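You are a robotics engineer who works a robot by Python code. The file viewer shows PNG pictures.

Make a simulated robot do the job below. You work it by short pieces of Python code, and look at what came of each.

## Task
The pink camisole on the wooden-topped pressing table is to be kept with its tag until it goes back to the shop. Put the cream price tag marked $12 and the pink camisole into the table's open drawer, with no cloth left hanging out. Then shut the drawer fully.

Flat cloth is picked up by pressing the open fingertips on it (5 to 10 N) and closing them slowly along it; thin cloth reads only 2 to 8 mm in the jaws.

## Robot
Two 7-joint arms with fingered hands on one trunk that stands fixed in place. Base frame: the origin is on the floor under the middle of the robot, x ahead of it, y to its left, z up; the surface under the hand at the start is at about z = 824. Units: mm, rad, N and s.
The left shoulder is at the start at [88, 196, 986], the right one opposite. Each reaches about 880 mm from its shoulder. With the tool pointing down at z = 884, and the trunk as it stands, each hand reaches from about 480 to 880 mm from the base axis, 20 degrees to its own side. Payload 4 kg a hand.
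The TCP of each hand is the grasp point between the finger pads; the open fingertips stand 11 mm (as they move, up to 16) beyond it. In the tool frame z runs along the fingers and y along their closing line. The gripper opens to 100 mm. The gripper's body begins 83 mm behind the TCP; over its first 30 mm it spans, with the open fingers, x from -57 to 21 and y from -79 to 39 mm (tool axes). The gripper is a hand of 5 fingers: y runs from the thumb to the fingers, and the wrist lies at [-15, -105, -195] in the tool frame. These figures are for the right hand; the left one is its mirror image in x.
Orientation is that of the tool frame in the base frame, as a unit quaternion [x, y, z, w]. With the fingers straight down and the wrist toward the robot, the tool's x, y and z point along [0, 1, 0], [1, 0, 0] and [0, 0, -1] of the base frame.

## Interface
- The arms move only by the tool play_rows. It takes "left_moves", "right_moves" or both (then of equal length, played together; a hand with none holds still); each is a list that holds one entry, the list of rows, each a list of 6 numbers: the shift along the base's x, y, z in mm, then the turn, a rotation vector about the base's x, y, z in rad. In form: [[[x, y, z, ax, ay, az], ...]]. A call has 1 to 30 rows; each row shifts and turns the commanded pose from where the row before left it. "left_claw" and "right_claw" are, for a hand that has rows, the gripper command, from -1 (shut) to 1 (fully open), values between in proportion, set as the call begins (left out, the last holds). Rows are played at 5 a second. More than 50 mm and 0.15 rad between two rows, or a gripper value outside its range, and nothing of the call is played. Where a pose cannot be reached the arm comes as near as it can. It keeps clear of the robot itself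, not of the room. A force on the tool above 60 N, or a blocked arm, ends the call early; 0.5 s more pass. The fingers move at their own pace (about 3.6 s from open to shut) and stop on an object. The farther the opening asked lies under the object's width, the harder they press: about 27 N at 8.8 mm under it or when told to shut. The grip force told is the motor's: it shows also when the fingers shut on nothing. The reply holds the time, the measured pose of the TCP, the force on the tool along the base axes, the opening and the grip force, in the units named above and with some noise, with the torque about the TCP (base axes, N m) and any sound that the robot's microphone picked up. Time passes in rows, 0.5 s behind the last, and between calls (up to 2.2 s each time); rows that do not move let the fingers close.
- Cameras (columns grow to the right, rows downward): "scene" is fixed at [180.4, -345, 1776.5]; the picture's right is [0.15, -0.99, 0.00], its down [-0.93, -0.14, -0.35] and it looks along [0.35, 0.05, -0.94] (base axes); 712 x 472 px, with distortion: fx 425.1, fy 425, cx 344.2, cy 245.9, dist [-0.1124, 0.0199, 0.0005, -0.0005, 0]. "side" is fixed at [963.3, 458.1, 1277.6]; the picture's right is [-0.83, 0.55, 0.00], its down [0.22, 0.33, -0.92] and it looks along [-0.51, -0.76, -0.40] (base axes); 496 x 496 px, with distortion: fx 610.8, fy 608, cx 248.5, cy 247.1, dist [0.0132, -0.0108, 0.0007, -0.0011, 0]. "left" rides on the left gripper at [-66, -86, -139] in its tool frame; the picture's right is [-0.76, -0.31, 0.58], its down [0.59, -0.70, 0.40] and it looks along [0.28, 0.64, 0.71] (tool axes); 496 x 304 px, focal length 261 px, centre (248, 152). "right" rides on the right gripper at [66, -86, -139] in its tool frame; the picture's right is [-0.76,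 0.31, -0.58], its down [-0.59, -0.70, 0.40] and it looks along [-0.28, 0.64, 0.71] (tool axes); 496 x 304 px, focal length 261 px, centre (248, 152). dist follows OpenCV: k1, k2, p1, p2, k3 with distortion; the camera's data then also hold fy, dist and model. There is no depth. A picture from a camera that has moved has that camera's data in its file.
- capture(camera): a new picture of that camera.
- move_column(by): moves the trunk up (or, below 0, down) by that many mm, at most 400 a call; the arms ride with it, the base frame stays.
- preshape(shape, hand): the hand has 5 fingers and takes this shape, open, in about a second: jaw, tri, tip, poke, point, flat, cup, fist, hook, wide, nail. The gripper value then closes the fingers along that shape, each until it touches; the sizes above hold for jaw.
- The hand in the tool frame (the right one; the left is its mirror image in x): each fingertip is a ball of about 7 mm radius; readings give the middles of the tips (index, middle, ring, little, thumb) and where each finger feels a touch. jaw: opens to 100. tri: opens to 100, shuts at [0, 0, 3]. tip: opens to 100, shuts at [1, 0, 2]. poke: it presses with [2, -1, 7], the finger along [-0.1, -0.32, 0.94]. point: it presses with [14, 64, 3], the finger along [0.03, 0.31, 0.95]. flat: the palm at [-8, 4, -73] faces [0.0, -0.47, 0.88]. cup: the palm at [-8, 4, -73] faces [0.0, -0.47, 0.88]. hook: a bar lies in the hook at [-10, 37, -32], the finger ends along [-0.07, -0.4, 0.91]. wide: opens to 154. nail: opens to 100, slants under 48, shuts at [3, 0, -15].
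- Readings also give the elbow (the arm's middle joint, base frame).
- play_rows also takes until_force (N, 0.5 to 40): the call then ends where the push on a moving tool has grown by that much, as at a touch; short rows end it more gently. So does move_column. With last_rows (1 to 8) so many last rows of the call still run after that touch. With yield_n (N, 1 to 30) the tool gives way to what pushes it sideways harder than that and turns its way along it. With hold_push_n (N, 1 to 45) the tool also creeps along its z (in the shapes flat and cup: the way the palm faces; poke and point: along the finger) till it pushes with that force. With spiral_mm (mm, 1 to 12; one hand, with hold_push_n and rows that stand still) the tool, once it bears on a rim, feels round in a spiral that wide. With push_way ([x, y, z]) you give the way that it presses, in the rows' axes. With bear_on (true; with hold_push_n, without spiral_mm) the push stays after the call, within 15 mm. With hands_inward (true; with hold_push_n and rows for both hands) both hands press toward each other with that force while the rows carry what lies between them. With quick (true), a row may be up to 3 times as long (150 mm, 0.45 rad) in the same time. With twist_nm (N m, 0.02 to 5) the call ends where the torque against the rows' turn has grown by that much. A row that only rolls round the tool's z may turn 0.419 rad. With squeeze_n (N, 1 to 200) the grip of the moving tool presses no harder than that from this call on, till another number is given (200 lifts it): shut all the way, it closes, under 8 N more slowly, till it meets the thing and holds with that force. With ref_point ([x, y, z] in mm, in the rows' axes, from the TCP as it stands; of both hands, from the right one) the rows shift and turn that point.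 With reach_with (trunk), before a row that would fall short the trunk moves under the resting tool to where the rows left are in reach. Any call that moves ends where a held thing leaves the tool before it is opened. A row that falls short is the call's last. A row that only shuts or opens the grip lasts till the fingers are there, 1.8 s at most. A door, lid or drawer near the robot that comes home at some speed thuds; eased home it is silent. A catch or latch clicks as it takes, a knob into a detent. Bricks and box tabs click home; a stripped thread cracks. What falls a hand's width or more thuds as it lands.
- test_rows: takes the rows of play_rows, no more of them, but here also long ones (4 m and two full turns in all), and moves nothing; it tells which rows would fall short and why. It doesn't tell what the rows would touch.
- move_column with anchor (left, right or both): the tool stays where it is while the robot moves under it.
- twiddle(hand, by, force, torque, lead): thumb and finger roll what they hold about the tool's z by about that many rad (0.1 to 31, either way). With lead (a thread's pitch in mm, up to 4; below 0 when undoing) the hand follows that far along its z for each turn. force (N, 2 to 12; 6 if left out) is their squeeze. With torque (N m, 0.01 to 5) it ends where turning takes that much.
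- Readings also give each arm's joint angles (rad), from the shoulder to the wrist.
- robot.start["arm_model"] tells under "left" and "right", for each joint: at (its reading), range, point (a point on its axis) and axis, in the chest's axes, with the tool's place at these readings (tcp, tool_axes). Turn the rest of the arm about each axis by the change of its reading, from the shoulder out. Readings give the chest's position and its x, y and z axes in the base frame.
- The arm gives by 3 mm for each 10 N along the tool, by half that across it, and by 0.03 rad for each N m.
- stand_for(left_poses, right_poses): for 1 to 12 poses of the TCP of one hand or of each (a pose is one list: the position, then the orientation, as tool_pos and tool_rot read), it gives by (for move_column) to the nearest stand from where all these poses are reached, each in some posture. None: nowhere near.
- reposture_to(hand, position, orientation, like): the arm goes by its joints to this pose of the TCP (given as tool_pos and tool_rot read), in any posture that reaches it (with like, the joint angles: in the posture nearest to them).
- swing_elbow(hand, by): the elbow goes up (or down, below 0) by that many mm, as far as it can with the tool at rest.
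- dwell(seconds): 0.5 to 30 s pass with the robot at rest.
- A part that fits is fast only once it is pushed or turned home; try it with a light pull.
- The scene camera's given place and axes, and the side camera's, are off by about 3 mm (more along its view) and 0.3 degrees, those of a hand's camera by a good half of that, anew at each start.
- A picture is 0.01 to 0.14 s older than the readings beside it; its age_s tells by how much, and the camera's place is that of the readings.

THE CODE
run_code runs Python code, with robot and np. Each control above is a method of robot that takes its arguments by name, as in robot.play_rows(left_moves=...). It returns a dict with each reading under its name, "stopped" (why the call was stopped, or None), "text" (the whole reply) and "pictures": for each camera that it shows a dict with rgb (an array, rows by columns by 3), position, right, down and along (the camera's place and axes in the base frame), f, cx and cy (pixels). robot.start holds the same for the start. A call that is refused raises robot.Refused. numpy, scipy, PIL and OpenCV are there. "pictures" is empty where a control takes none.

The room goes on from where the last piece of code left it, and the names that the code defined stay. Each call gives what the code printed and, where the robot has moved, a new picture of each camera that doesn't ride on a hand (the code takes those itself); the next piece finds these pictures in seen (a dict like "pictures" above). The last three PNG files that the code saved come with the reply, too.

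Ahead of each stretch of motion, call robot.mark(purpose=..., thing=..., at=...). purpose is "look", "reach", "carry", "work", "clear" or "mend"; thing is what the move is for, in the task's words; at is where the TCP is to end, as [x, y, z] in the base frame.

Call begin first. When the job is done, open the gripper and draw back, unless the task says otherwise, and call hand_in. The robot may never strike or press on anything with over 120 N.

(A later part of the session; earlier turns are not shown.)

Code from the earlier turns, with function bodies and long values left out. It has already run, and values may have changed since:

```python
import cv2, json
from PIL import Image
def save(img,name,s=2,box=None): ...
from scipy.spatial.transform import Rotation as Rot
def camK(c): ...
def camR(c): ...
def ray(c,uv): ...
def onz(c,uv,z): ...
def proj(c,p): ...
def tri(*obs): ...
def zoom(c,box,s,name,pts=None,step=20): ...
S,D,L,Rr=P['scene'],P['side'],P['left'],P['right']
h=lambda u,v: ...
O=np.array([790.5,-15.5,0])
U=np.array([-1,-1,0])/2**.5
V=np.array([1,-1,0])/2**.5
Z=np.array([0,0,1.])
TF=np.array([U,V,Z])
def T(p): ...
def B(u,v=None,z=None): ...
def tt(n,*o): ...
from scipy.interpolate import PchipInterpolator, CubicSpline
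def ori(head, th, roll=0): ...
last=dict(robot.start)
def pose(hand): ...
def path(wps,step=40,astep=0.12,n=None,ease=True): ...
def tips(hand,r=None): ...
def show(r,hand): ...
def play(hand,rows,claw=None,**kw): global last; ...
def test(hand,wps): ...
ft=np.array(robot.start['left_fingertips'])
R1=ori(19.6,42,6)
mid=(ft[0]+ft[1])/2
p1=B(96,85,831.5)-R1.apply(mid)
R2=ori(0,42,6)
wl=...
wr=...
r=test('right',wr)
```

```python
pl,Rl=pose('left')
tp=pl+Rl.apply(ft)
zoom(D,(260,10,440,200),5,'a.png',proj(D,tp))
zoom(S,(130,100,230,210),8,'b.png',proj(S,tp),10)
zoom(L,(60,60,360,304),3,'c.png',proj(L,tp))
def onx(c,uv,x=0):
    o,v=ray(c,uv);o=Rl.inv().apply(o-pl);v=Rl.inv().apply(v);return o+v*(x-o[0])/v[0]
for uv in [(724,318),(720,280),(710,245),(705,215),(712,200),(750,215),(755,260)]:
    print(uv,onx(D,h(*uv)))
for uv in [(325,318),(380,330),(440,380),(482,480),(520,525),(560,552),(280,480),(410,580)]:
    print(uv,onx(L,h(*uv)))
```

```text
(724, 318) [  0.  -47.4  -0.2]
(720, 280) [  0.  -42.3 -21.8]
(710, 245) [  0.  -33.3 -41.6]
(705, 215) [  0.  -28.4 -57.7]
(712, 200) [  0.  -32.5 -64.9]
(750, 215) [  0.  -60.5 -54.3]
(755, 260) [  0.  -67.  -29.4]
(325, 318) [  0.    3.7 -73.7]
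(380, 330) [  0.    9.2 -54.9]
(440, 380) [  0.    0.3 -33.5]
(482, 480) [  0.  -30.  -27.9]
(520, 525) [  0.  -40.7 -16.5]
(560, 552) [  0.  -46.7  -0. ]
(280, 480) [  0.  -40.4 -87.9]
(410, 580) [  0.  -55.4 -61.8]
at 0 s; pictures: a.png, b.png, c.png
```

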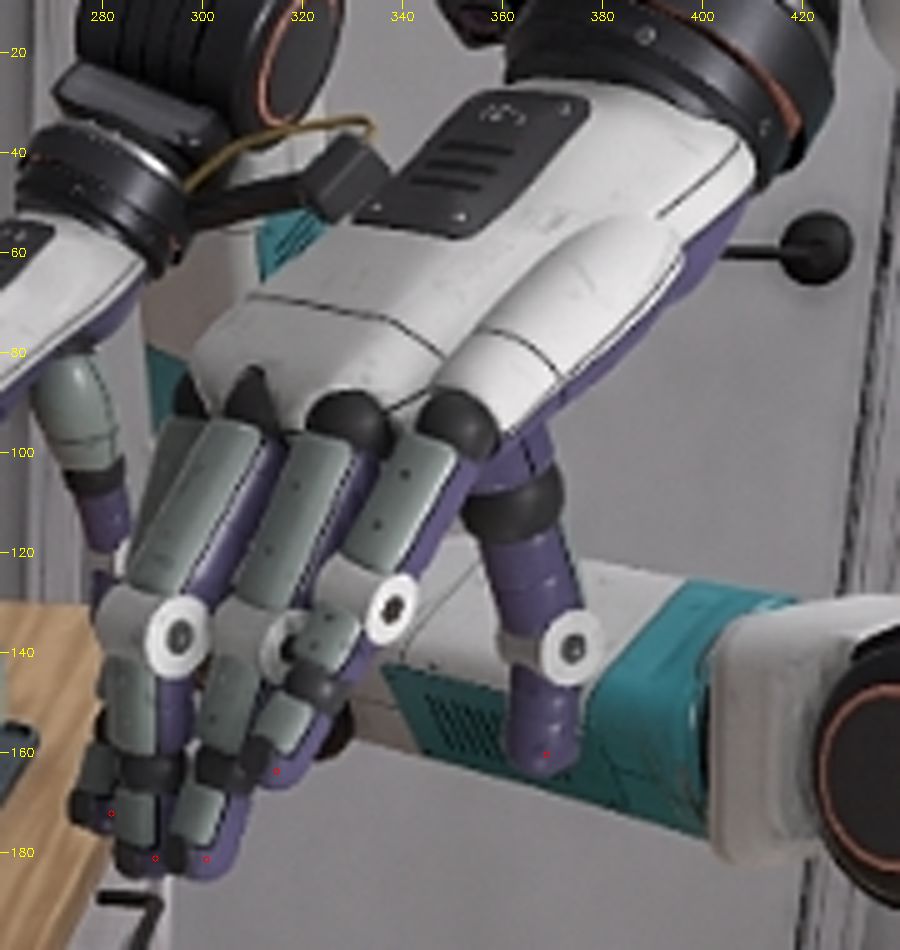

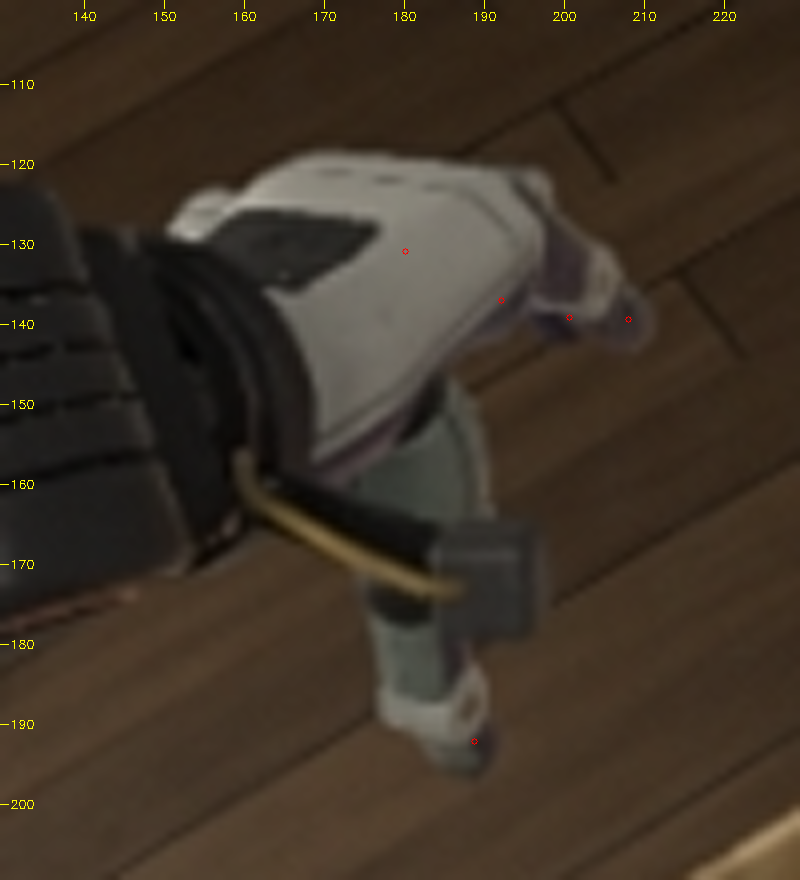

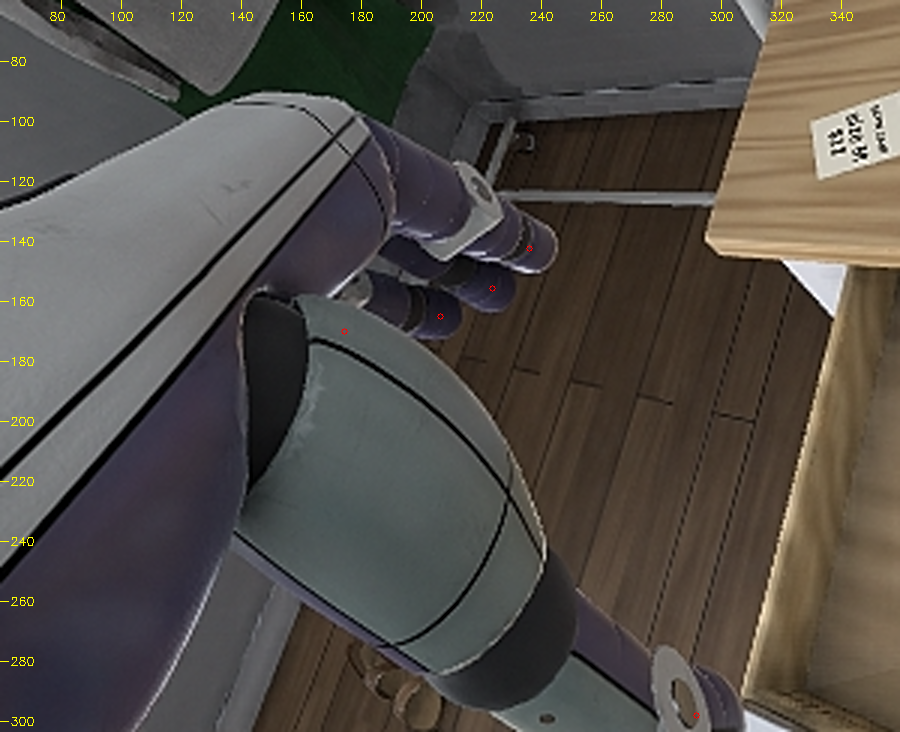

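```python
R1=ori(19.6,20,10)
p1=B(96,85,831.5)-R1.apply(mid)
print(np.array([T(p1+R1.apply(t)) for t in ft]))
robot.mark(purpose='reach',thing='cream price tag',at=p1.tolist())
rows=path([pose('left'),(p1+Z*90-V*20,ori(21,18,9)),(p1+Z*18,R1)])
print(len(rows))
r=play('left',rows)
print(r['text']);print(tips('left'))
def look(hand,boxD=(0,280,260,496),sD=4):
    global Dn,Hn,Sn
    Dn=robot.capture(camera='side')['pictures']['side'];Hn=robot.capture(camera=hand)['pictures'][hand];Sn=robot.capture(camera='scene')['pictures']['scene']
    zoom(Dn,boxD,sD,'a.png');zoom(Hn,(0,0,496,304),2,'b.png',step=40)
look('left')
```

```text
[[104.7  86.5 831.9]
 [ 87.3  83.5 831.1]
 [ 73.5  77.3 837.7]
 [ 64.8  63.6 858.8]
 [127.7 -17.4 790.9]]
11
t 3.4 stopped None
 T [113.3  33.4 832.7] F(uvz) [ 0.8 -0.7 -0.5] w 99.9 g 0.1 q [1.714, 0.162, -1.456, 1.347, 0.635, -1.03, 0.852] elbow [  87.6 -423.6  961.8]
  left joints allow a turn about the tool's z of [1.396, -1.571]
time_s: 3.4
left_tool_pos: [734.0, -119.2, 832.7]
left_tool_rot: [0.837, 0.513, 0.163, 0.1]
left_ft_force: [-1.1, -0.1, -0.5]
left_ft_torque: [0.01, 0.0, -0.03]
left_width: 99.9
left_grasp_force: 0.1
left_shape: jaw
left_fingertips: [[-6.1, 55.5, -0.5], [10.9, 57.1, 4.2], [26.9, 57.2, 0.1], [43.2, 54.2, -20.8], [-0.2, -58.3, 3.5]]
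left_joint angles: [1.714, 0.162, -1.456, 1.347, 0.635, -1.03, 0.852]
left_elbow: [429.0, 222.1, 961.8]
right_tool_pos: [371.0, -410.3, 1024.5]
right_tool_rot: [0.707, 0.707, 0.0, 0.001]
right_ft_force: [-0.3, -0.3, -0.1]
right_ft_torque: [0.02, 0.0, -0.03]
right_width: 99.7
right_grasp_force: 0.0
right_shape: jaw
right_fingertips: [[6.1, 55.7, 0.3], [-10.7, 56.8, 4.0], [-27.0, 57.2, -0.7], [-42.5, 53.0, -21.2], [-0.7, -58.2, 3.3]]
right_joint angles: [0.236, 1.452, 0.969, 2.135, 1.665, -1.895, 0.492]
right_elbow: [103.8, -540.4, 970.8]
left joints allow a turn about the tool's z of: [1.396, -1.571]
trunk travel left (down, up): [-187.0, 559.0]
chest position: [68.9, 0.3, 990.4]
chest axes: [[0.9735, 0.0, -0.2288], [0.0001, 1.0, 0.0001], [0.2288, -0.0001, 0.9735]]
[[104.5  85.5 850.7]
 [ 87.   82.5 849.8]
 [ 73.3  76.2 856.3]
 [ 64.5  62.5 877.5]
 [127.9 -18.4 809.9]]
at 3 s; pictures: scene, side, a.png, b.png
```

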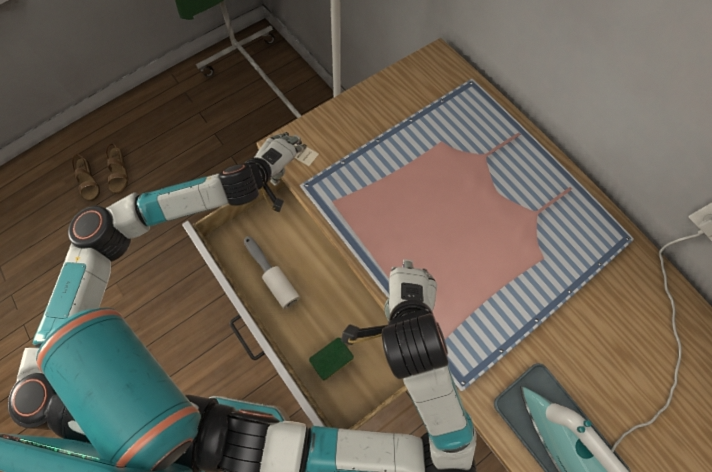

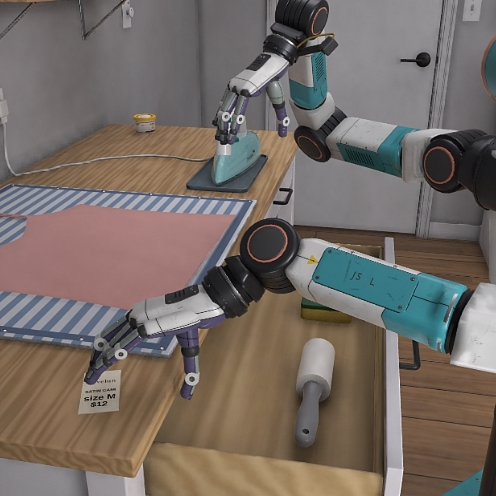

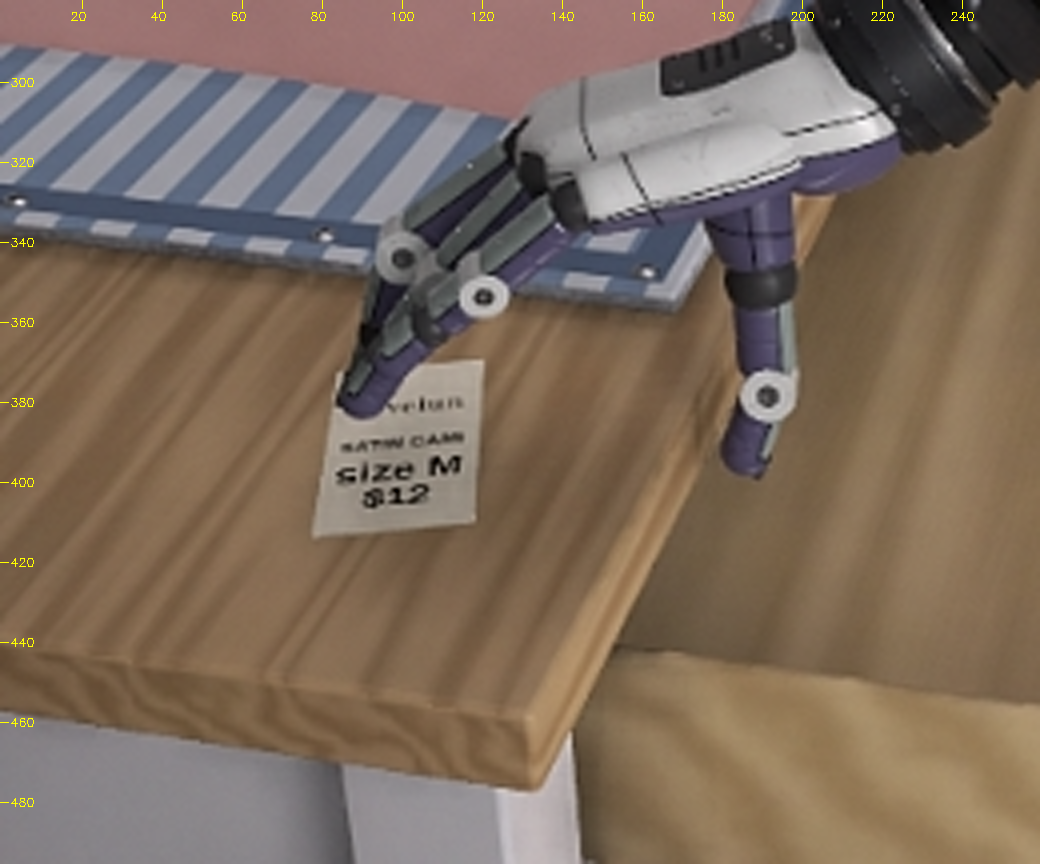

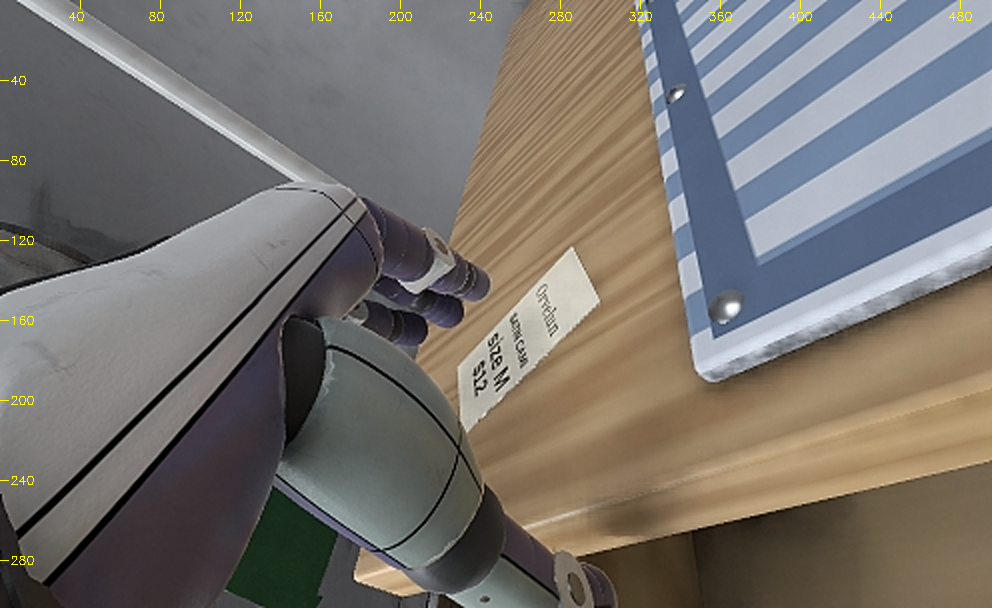

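```python
for uv in [(573,246),(600,301),(467,432),(457,368),(530,523),(700,473),(980,393),(712,383)]: print(uv,T(onz(Hn,h(*uv),824.3)))
r=play('left',[list(-Z*5+V*0.3)+[0,0,0]]*3+[[0,0,-1.5,0,0,0]]*7,until_force=3)
print(r['text']);print(tips('left'))
look('left')
```

```text
(573, 246) [132.8 107.2 824.3]
(600, 301) [147.2  66.7 824.3]
(467, 432) [ 78.2  41.1 824.3]
(457, 368) [ 59.3  81.1 824.3]
(530, 523) [120.3  -2.5 824.3]
(700, 473) [175.3  -3.1 824.3]
(980, 393) [225.1  -4.  824.3]
(712, 383) [181.7  17.5 824.3]
t 5.7 stopped None
 T [114.3  34.4 808.8] F(uvz) [-0.5 -0.4  1.9] w 99.9 g 0.2 q [1.688, 0.159, -1.489, 1.342, 0.597, -1.002, 0.89] elbow [  88.5 -423.9  948. ]
  left_touch [[-7.5, 54.6, 4.8], [9.5, 54.5, 9.1], None, None, None]
  left joints allow a turn about the tool's z of [1.396, -1.396]
time_s: 5.7
left_tool_pos: [734.0, -120.6, 808.8]
left_tool_rot: [0.837, 0.513, 0.164, 0.1]
left_ft_force: [0.1, 0.6, 1.9]
left_ft_torque: [-0.05, -0.08, 0.0]
left_width: 99.9
left_grasp_force: 0.2
left_shape: jaw
left_fingertips: [[-5.9, 56.0, -0.3], [10.9, 57.1, 4.2], [26.9, 57.2, 0.1], [43.2, 54.2, -20.8], [-0.2, -58.3, 3.5]]
left_touch: [[-7.5, 54.6, 4.8], [9.5, 54.5, 9.1], -, -, -]
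left_joint angles: [1.688, 0.159, -1.489, 1.342, 0.597, -1.002, 0.89]
left_elbow: [428.2, 221.7, 948.0]
right_tool_pos: [370.9, -410.3, 1024.6]
right_tool_rot: [0.707, 0.707, 0.0, 0.001]
right_ft_force: [0.2, -0.2, 0.0]
right_ft_torque: [0.0, -0.02, -0.02]
right_width: 99.7
right_grasp_force: 0.0
right_shape: jaw
right_fingertips: [[6.1, 55.7, 0.3], [-10.7, 56.8, 4.0], [-27.0, 57.2, -0.7], [-42.5, 53.0, -21.2], [-0.7, -58.2, 3.3]]
right_joint angles: [0.237, 1.454, 0.97, 2.135, 1.667, -1.897, 0.492]
right_elbow: [103.8, -540.4, 970.8]
left joints allow a turn about the tool's z of: [1.396, -1.396]
trunk travel left (down, up): [-187.0, 559.0]
chest position: [69.0, 0.3, 989.8]
chest axes: [[0.9734, 0.0, -0.2293], [0.0001, 1.0, 0.0001], [0.2293, -0.0001, 0.9734]]
[[105.1  86.9 826.8]
 [ 88.   83.5 825.9]
 [ 74.3  77.2 832.5]
 [ 65.5  63.5 853.7]
 [128.8 -17.4 786. ]]
at 6 s; pictures: scene, side, a.png, b.png
```

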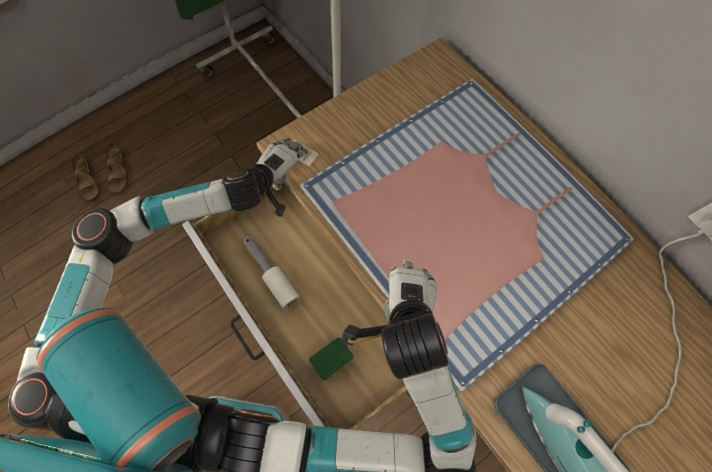

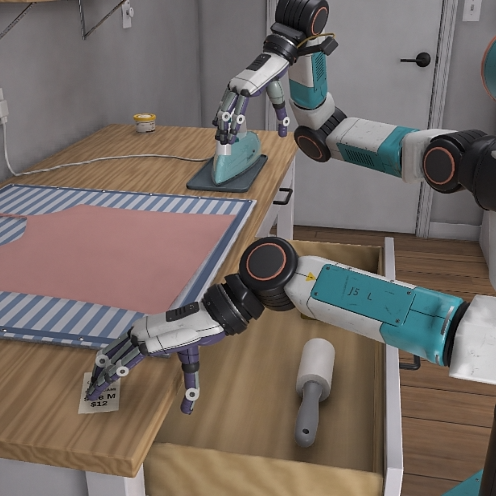

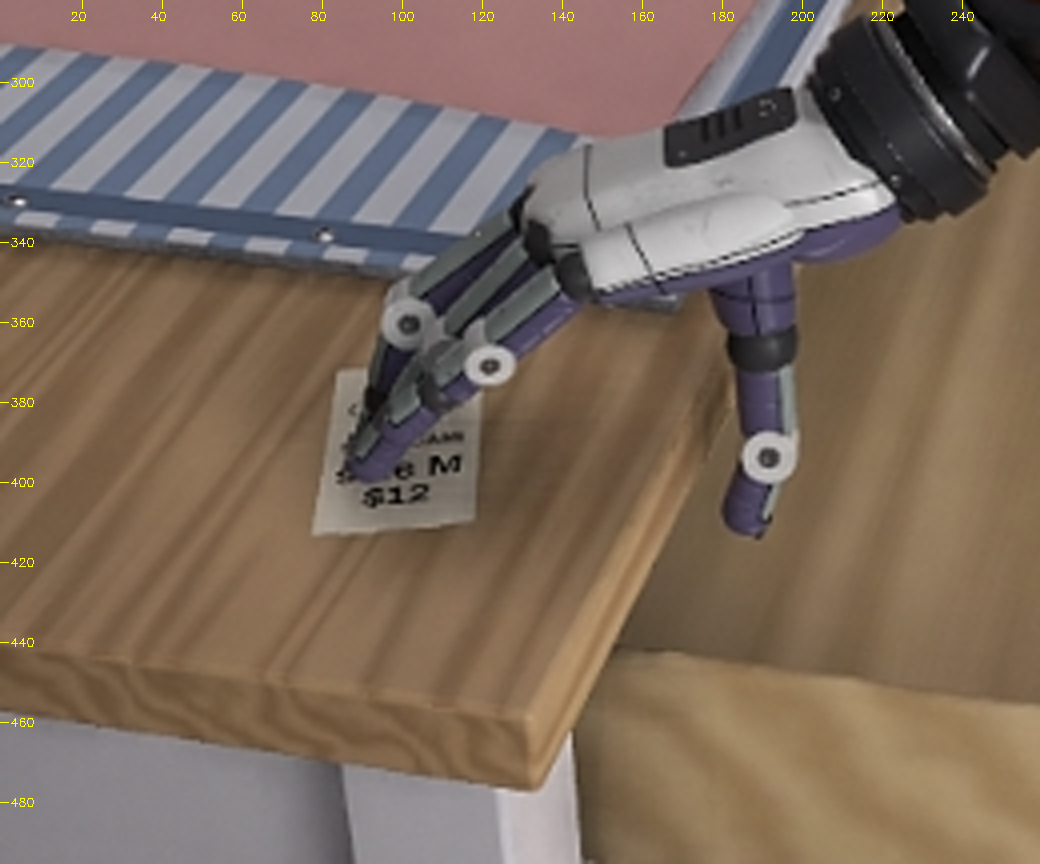

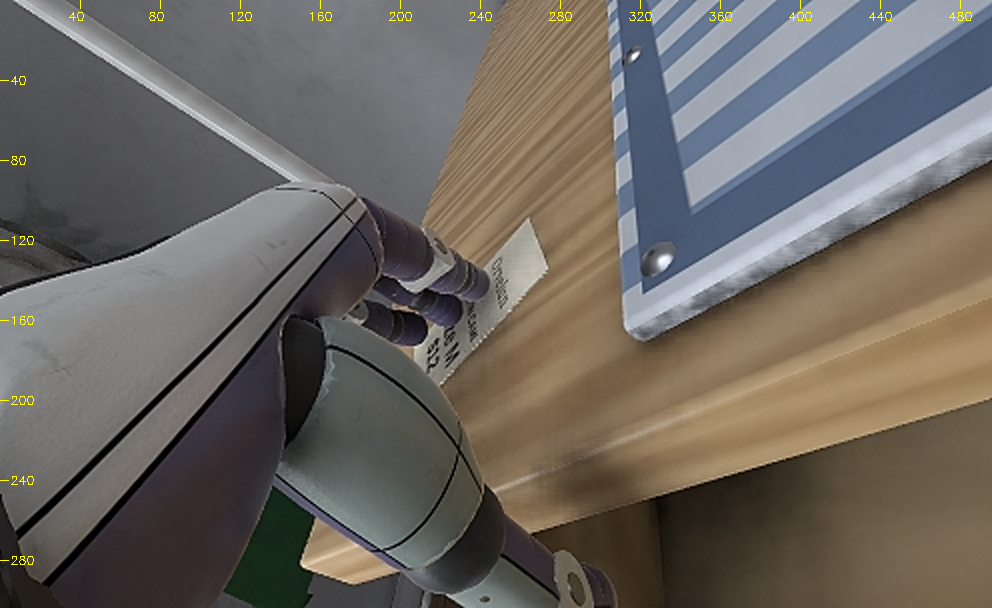

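```python
H2=Hn
tt('tag far R',(H2,h(529,217)),(L,(373.4,85)))
tt('tag near R',(H2,h(549,271)),(L,(378.4,105.2)))
tt('pin',(H2,h(659,260)),(L,(405,123.2)))
for z in (820,822,824):
    print(z,[T(onz(H2,h(*uv),z)) for uv in [(529,217),(549,271),(500,489),(700,409),(980,301)]])
for z in (795,797,799):
    print(z,[T(onz(H2,h(*uv),z)) for uv in [(540,531),(980,402),(353,584)]])
```

```text
tag far R [125.  118.3 818.9] [0.3, 0.3]
tag near R [140.2  75.6 817.9] [0.3, 0.3]
pin [187.7  37.1 825.4] [0.5, 0.5]
820 [array([126.8, 115.9, 820. ]), array([142.6,  71.8, 820. ]), array([131.1,  -0.7, 820. ]), array([189.3,  -0.3, 820. ]), array([232.1,  -0.7, 820. ])]
822 [array([129.6, 111.4, 822. ]), array([145. ,  68.4, 822. ]), array([133.8,  -2.1, 822. ]), array([190.5,  -1.8, 822. ]), array([232.1,  -2.1, 822. ])]
824 [array([132.4, 106.9, 824. ]), array([147.4,  65.1, 824. ]), array([136.5,  -3.6, 824. ]), array([191.7,  -3.2, 824. ]), array([232.2,  -3.6, 824. ])]
795 [array([118.9,  -0.6, 795. ]), array([223.8,  -0.4, 795. ]), array([  1.,  -0., 795.])]
797 [array([121.2,  -1.7, 797. ]), array([224. ,  -1.5, 797. ]), array([  5.6,  -1.1, 797. ])]
799 [array([123.5,  -2.8, 799. ]), array([224.3,  -2.6, 799. ]), array([ 10.2,  -2.2, 799. ])]
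at 6 s; pictures: none, as the robot has not moved
```

```python
p,R=pose('left');f=np.array(last['left_fingertips']);m=(f[0]+f[1])/2
ref=R.apply(m);q0=p+ref
R2=ori(0,42,5.5)
q1=B(124,38,q0[2])
robot.mark(purpose='work',thing='cream price tag',at=(q1-R2.apply(m)).tolist())
rows=path([(q0,R),(q1,R2)],n=12)
r=play('left',rows,ref_point=ref.tolist(),hold_push_n=3.5,push_way=[0,0,-1])
print(tips('left'))
look('left')
```

```text
t 8.6 stopped None
 T [123.7  -6.2 789.4] F(uvz) [0.8 0.1 0.5] w 99.4 g 0.1 q [1.408, 0.463, -1.375, 1.597, 0.22, -0.387, 0.932] elbow [  46.2 -527.5  871.1]
  left_touch [[-6.8, 52.2, 4.5], [10.5, 53.8, 7.9], None, None, None]
  left joints allow a turn about the tool's z of [5.411, -3.316]
[[133.1  35.1 826.5]
 [116.1  38.7 826.9]
 [100.5  36.3 830.2]
 [ 85.6  20.  845.1]
 [119.9 -47.  747.8]]
at 9 s; pictures: scene, side, a.png, b.png
```

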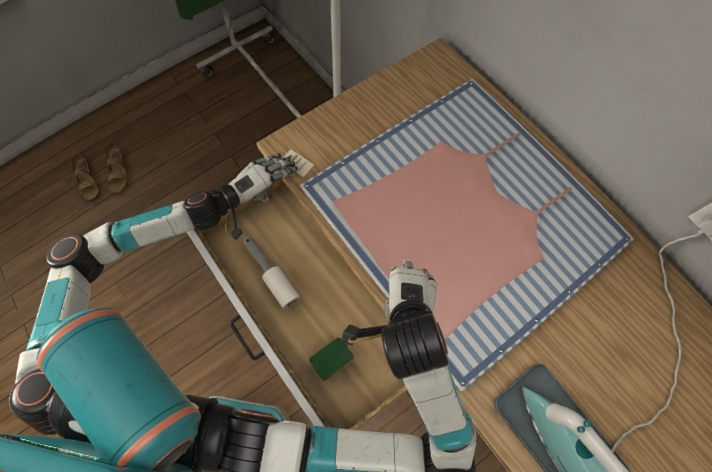

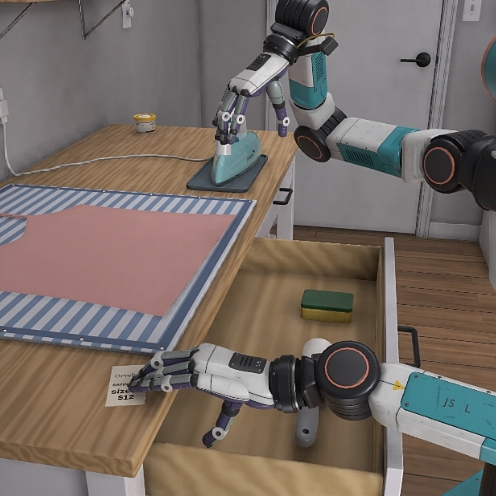

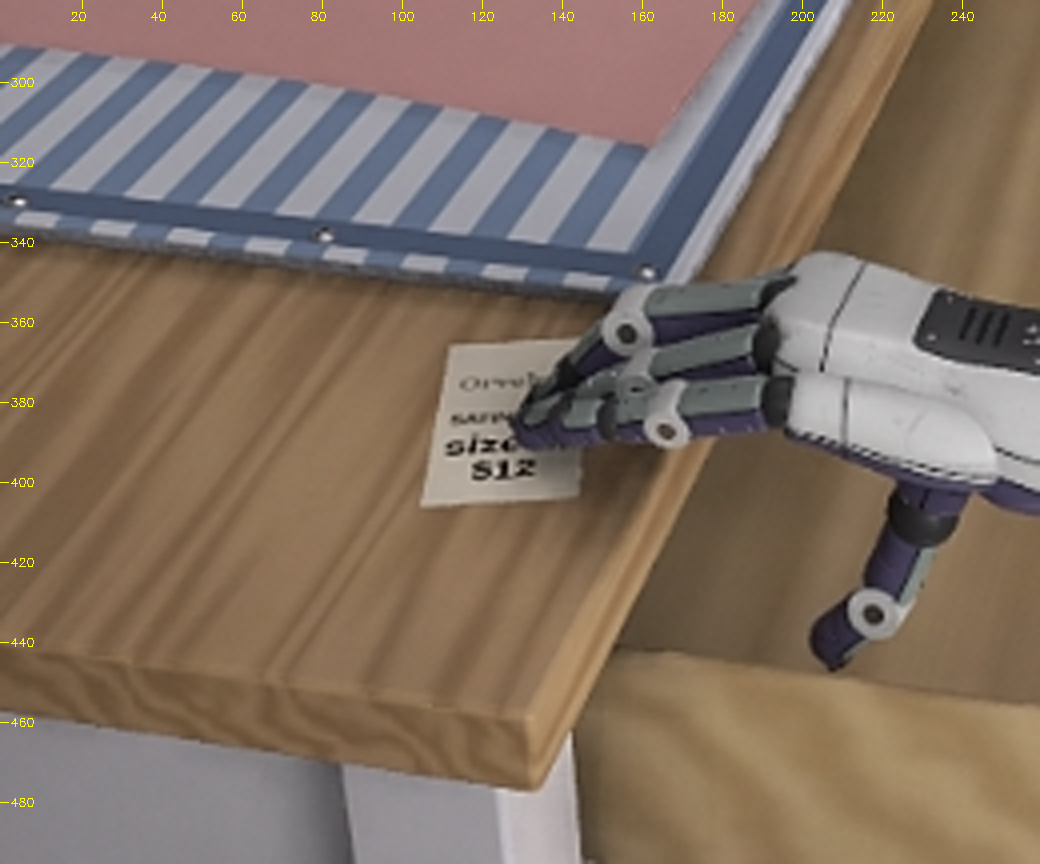

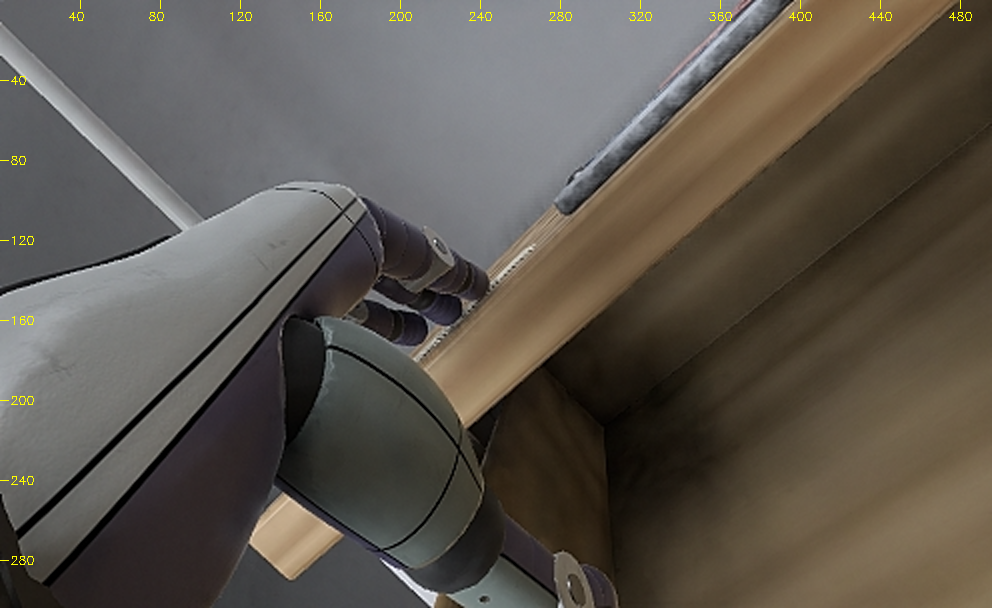

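```python
print(r['text'])
def zq(x,y,box=(0,280),s=4): return (box[0]+(x+.5)/s-.5,box[1]+(y+.5)/s-.5)
for xy in [(580,495),(420,507),(450,346),(590,337)]: print(T(onz(Dn,zq(*xy),824.5)))
print(T(Hn['position']))
print('drawer back floor corner',T(onz(Hn,h(604,424),701)),T(onz(Hn,h(990,125),701)),T(onz(Hn,h(612,570),701)))
zoom(Sn,(240,120,340,220),8,'c.png',proj(Sn,[B(t) for t in tips('left')]),10)
```

```text
time_s: 8.6
left_tool_pos: [698.7, -98.6, 789.4]
left_tool_rot: [0.867, 0.341, 0.179, 0.315]
left_ft_force: [-0.5, -0.7, 0.5]
left_ft_torque: [-0.02, -0.01, 0.0]
left_width: 99.4
left_grasp_force: 0.1
left_shape: jaw
left_fingertips: [[-5.9, 56.0, -0.3], [11.1, 57.8, 3.0], [26.9, 57.2, 0.1], [43.2, 54.2, -20.8], [-0.2, -58.3, 3.5]]
left_touch: [[-6.8, 52.2, 4.5], [10.5, 53.8, 7.9], -, -, -]
left_joint angles: [1.408, 0.463, -1.375, 1.597, 0.22, -0.387, 0.932]
left_elbow: [384.8, 324.8, 871.1]
right_tool_pos: [371.0, -410.4, 1024.5]
right_tool_rot: [0.707, 0.707, 0.0, 0.001]
right_ft_force: [-0.6, 0.3, 0.4]
right_ft_torque: [0.02, 0.01, -0.04]
right_width: 99.7
right_grasp_force: 0.0
right_shape: jaw
right_fingertips: [[6.1, 55.7, 0.3], [-10.7, 56.8, 4.0], [-27.0, 57.2, -0.7], [-42.5, 53.0, -21.2], [-0.7, -58.2, 3.3]]
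right_joint angles: [0.237, 1.454, 0.97, 2.135, 1.667, -1.897, 0.492]
right_elbow: [103.8, -540.4, 970.8]
left joints allow a turn about the tool's z of: [5.411, -3.316]
trunk travel left (down, up): [-187.0, 559.0]
chest position: [69.1, 0.2, 989.7]
chest axes: [[0.9733, 0.0, -0.2294], [0.0001, 1.0, 0.0002], [0.2294, -0.0002, 0.9733]]
[ 85.6  19.4 824.5]
[ 71.5  62.7 824.5]
[148.5  86.1 824.5]
[161.9  44.1 824.5]
[ 193.3 -161.6  827.8]
drawer back floor corner [ 91.6 153.  701. ] [346.4 148.5 701. ] [ 90.2  25.6 701. ]
at 9 s; pictures: c.png
```

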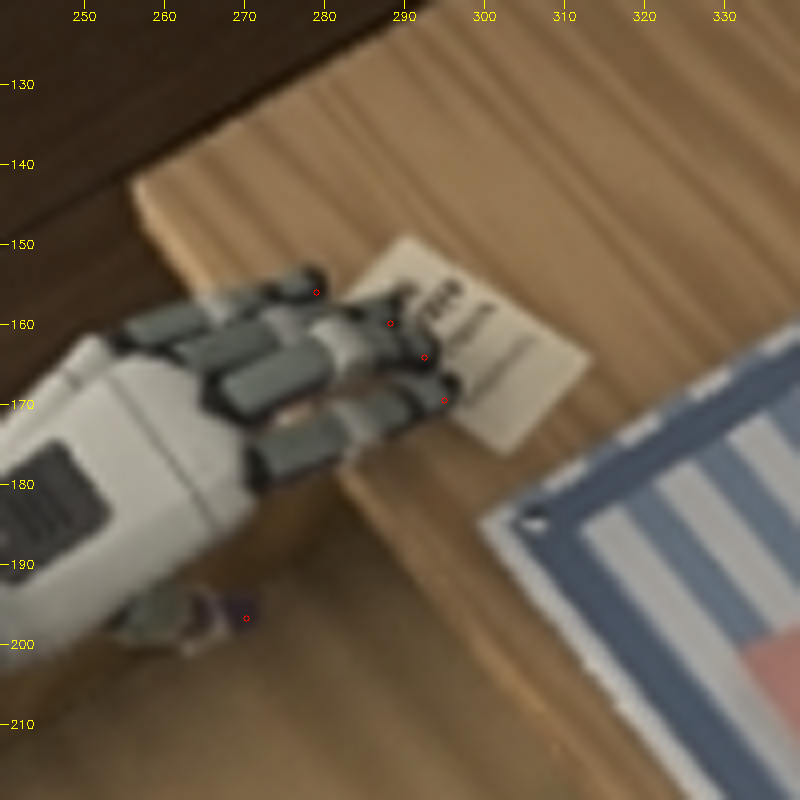

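```python
p,R=pose('left');f=np.array(last['left_fingertips']);m=(f[0]+f[1])/2
ref=R.apply(m);q0=p+ref
R3=ori(0,42,1)
q1=B(124,65,829.5)
robot.mark(purpose='mend',thing='cream price tag',at=(B(124,65,826)-R3.apply(m)).tolist())
rows=path([(q0,R),(B(124,40,833),R),(B(124,61,834),R3),(q1,R3)],n=5,ease=False)
r=play('left',rows,ref_point=ref.tolist())
r=play('left',[[0,0,-1.5,0,0,0]]*6,until_force=5)
print(tips('left'))
p,R=pose('left')
robot.mark(purpose='work',thing='cream price tag',at=(p-V*28+U*4).tolist())
r=play('left',[list(-V*3.5+U*.5)+[0,0,0]]*8,hold_push_n=6,push_way=[0,0,-1],bear_on=True)
print(tips('left'))
look('left')
zoom(Sn,(240,120,340,220),8,'c.png',proj(Sn,[B(t) for t in tips('left')]),10)
```

```text
t 10.0 stopped None
 T [125.3  23.2 791.4] F(uvz) [-0.8  0.3  0.4] w 99.4 g 0.0 q [1.45, 0.386, -1.396, 1.475, 0.309, -0.342, 0.941] elbow [  55.6 -497.   877.6]
  left joints allow a turn about the tool's z of [2.269, -3.316]
t 12.0 stopped stopped in row 6 (left hand): the force on the tool changed by as much as was asked; the commanded pose now lies on the row's line, as far along as the tool got
 T [126.6  23.5 790.4] F(uvz) [1.2 0.2 4. ] w 99.3 g 0.1 q [1.431, 0.384, -1.381, 1.468, 0.29, -0.328, 0.935] elbow [  56.4 -498.8  872.1]
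  left_touch [[-6.0, 51.2, 4.0], [11.1, 53.6, 8.3], None, None, None]
  left joints allow a turn about the tool's z of [2.094, -3.316]
  stopped in row 6 (left hand) the force on the tool changed by as much as was asked; the commanded pose now lies on the row's line, as far along as the tool got
[[133.4  63.3 827.1]
 [116.3  68.1 825.9]
 [100.7  65.9 829.5]
 [ 84.7  49.6 843.3]
 [125.8 -17.1 748.5]]
t 14.1 stopped None
 T [130.   -4.7 788.9] F(uvz) [0.  1.4 6.8] w 99.9 g 0.1 q [1.382, 0.456, -1.347, 1.59, 0.257, -0.37, 0.939] elbow [  48.4 -526.4  862.2]
  left_still pressing with 6
  left_touch [[-5.7, 51.8, 4.0], [10.9, 54.9, 7.6], None, None, None]
  left joints allow a turn about the tool's z of [5.411, -3.316]
[[136.9  37.4 826.2]
 [119.9  41.1 825. ]
 [104.2  37.5 828.2]
 [ 88.2  21.2 841.9]
 [129.1 -45.2 746.8]]
at 14 s; pictures: scene, side, a.png, b.png, c.png
```

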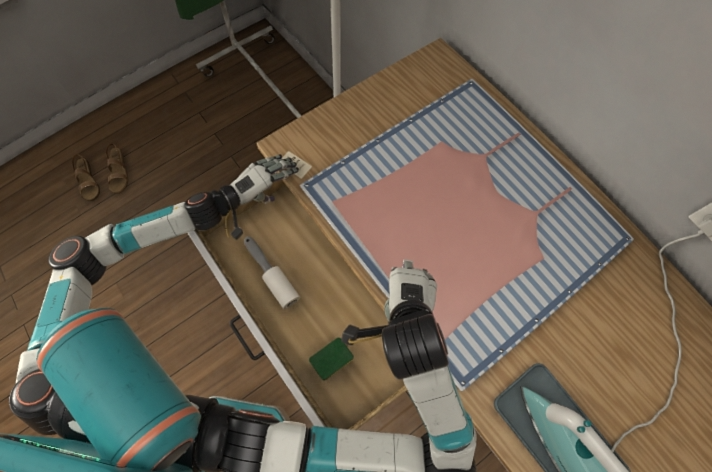

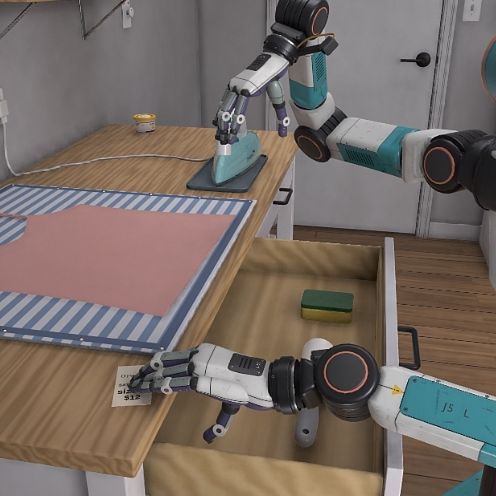

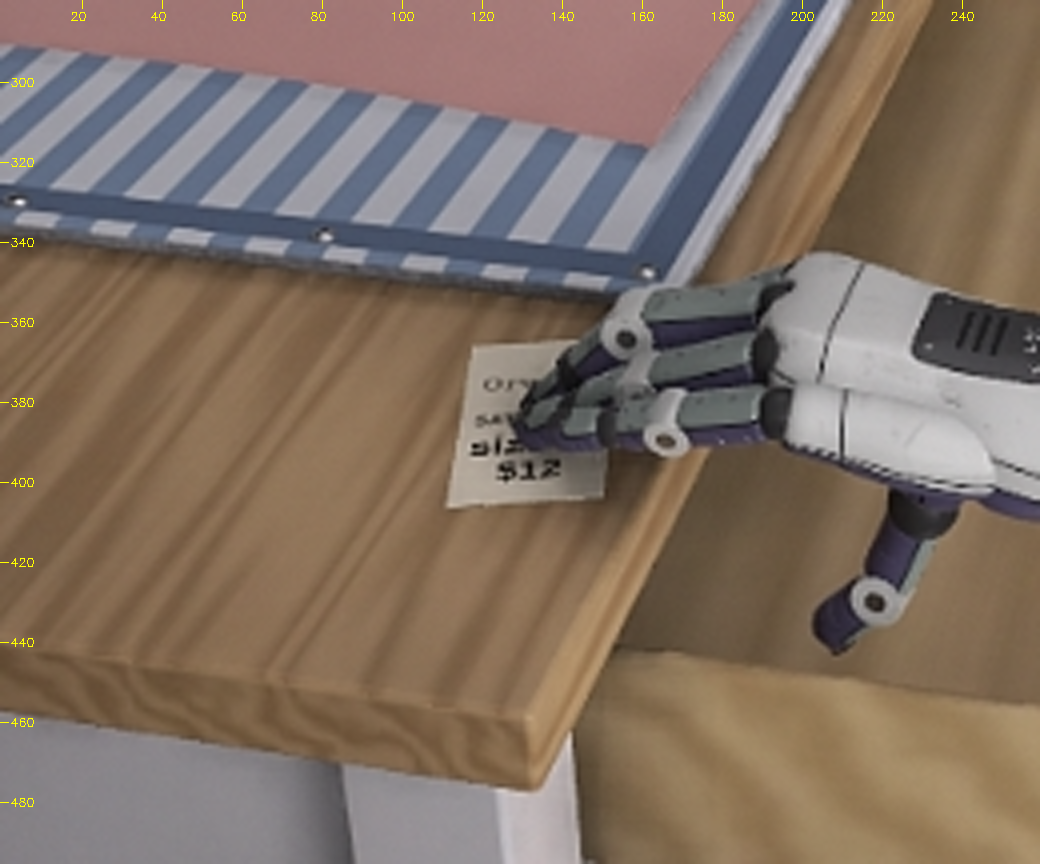

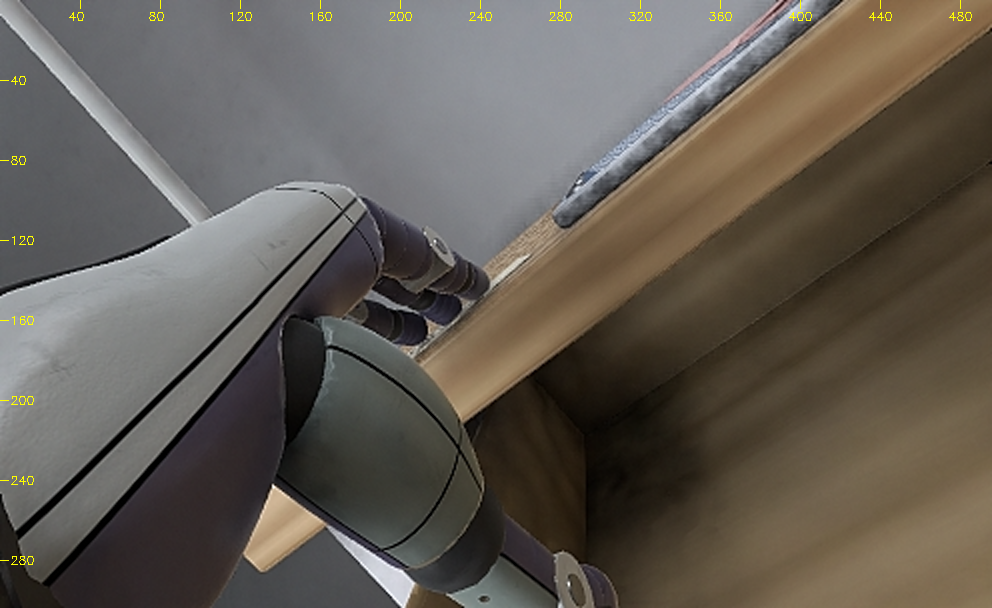

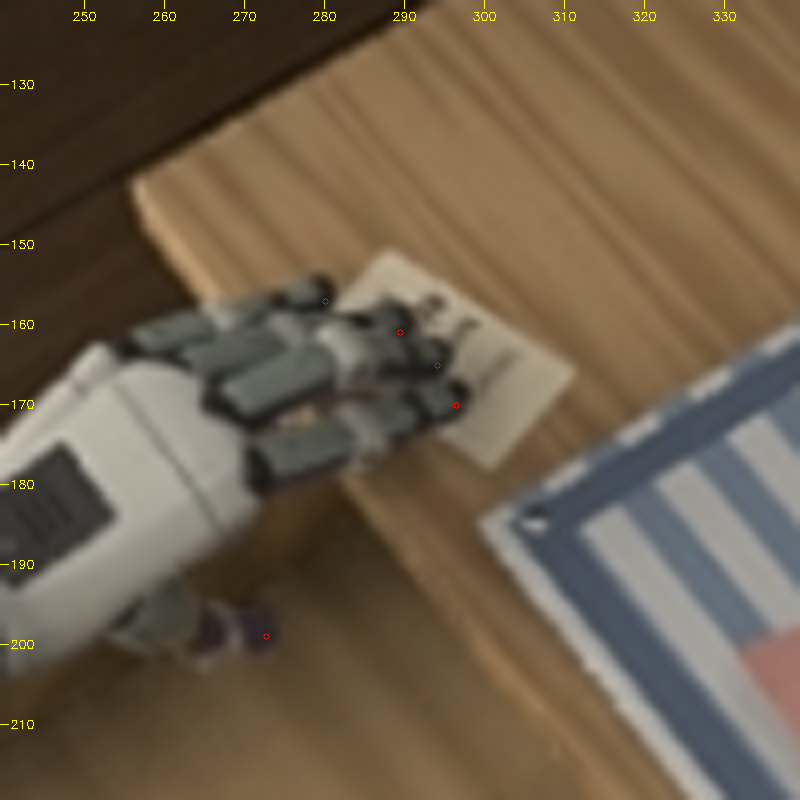

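```python
def tagpose(c=None,z=824.5):
    c=c or Dn
    us=np.arange(40,240,.25);vs=np.arange(110,-70,-.25)
    uu,vv=np.meshgrid(us,vs);pts=O+uu[...,None]*U+vv[...,None]*V+Z*z
    px=proj(c,pts.reshape(-1,3)).reshape(len(vs),len(us),2).astype(np.float32)
    im=cv2.remap(np.ascontiguousarray(c['rgb']),px[...,0],px[...,1],cv2.INTER_CUBIC)
    for u in range(40,240,20): cv2.line(im,((u-40)*4,0),((u-40)*4,720),(0,90,255),1);cv2.putText(im,str(u),((u-40)*4+2,12),0,.4,(255,255,0))
    for v in range(100,-70,-20): cv2.line(im,(0,(110-v)*4),(800,(110-v)*4),(0,90,255),1);cv2.putText(im,str(v),(2,(110-v)*4-2),0,.4,(255,255,0))
    return im
before=tagpose()
p,R=pose('left')
d=-V+U*.3
robot.mark(purpose='work',thing='cream price tag',at=(p+d*27).tolist())
r=play('left',[[0]*6]*2+[list(d*k)+[0,0,0] for k in (8,11,8)],hold_push_n=1.5,push_way=[0,0,-1])
print(tips('left'))
look('left')
Image.fromarray(np.hstack([before,tagpose()])).save('c.png')
```

```text
t 15.6 stopped None
 T [138.  -30.8 791.3] F(uvz) [-0.2  0.5  4.1] w 99.1 g 0.1 q [1.353, 0.522, -1.325, 1.714, 0.244, -0.429, 0.944] elbow [  42.3 -551.8  856. ]
  left_touch [None, [11.0, 51.5, 7.6], None, None, None]
  left joints allow a turn about the tool's z of [5.411, -2.618]
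[[144.3   9.5 828.3]
 [127.2  12.8 826.3]
 [111.9  11.6 830.4]
 [ 95.9  -4.7 844.2]
 [137.2 -71.5 749.4]]
at 16 s; pictures: scene, side, a.png, b.png, c.png
```

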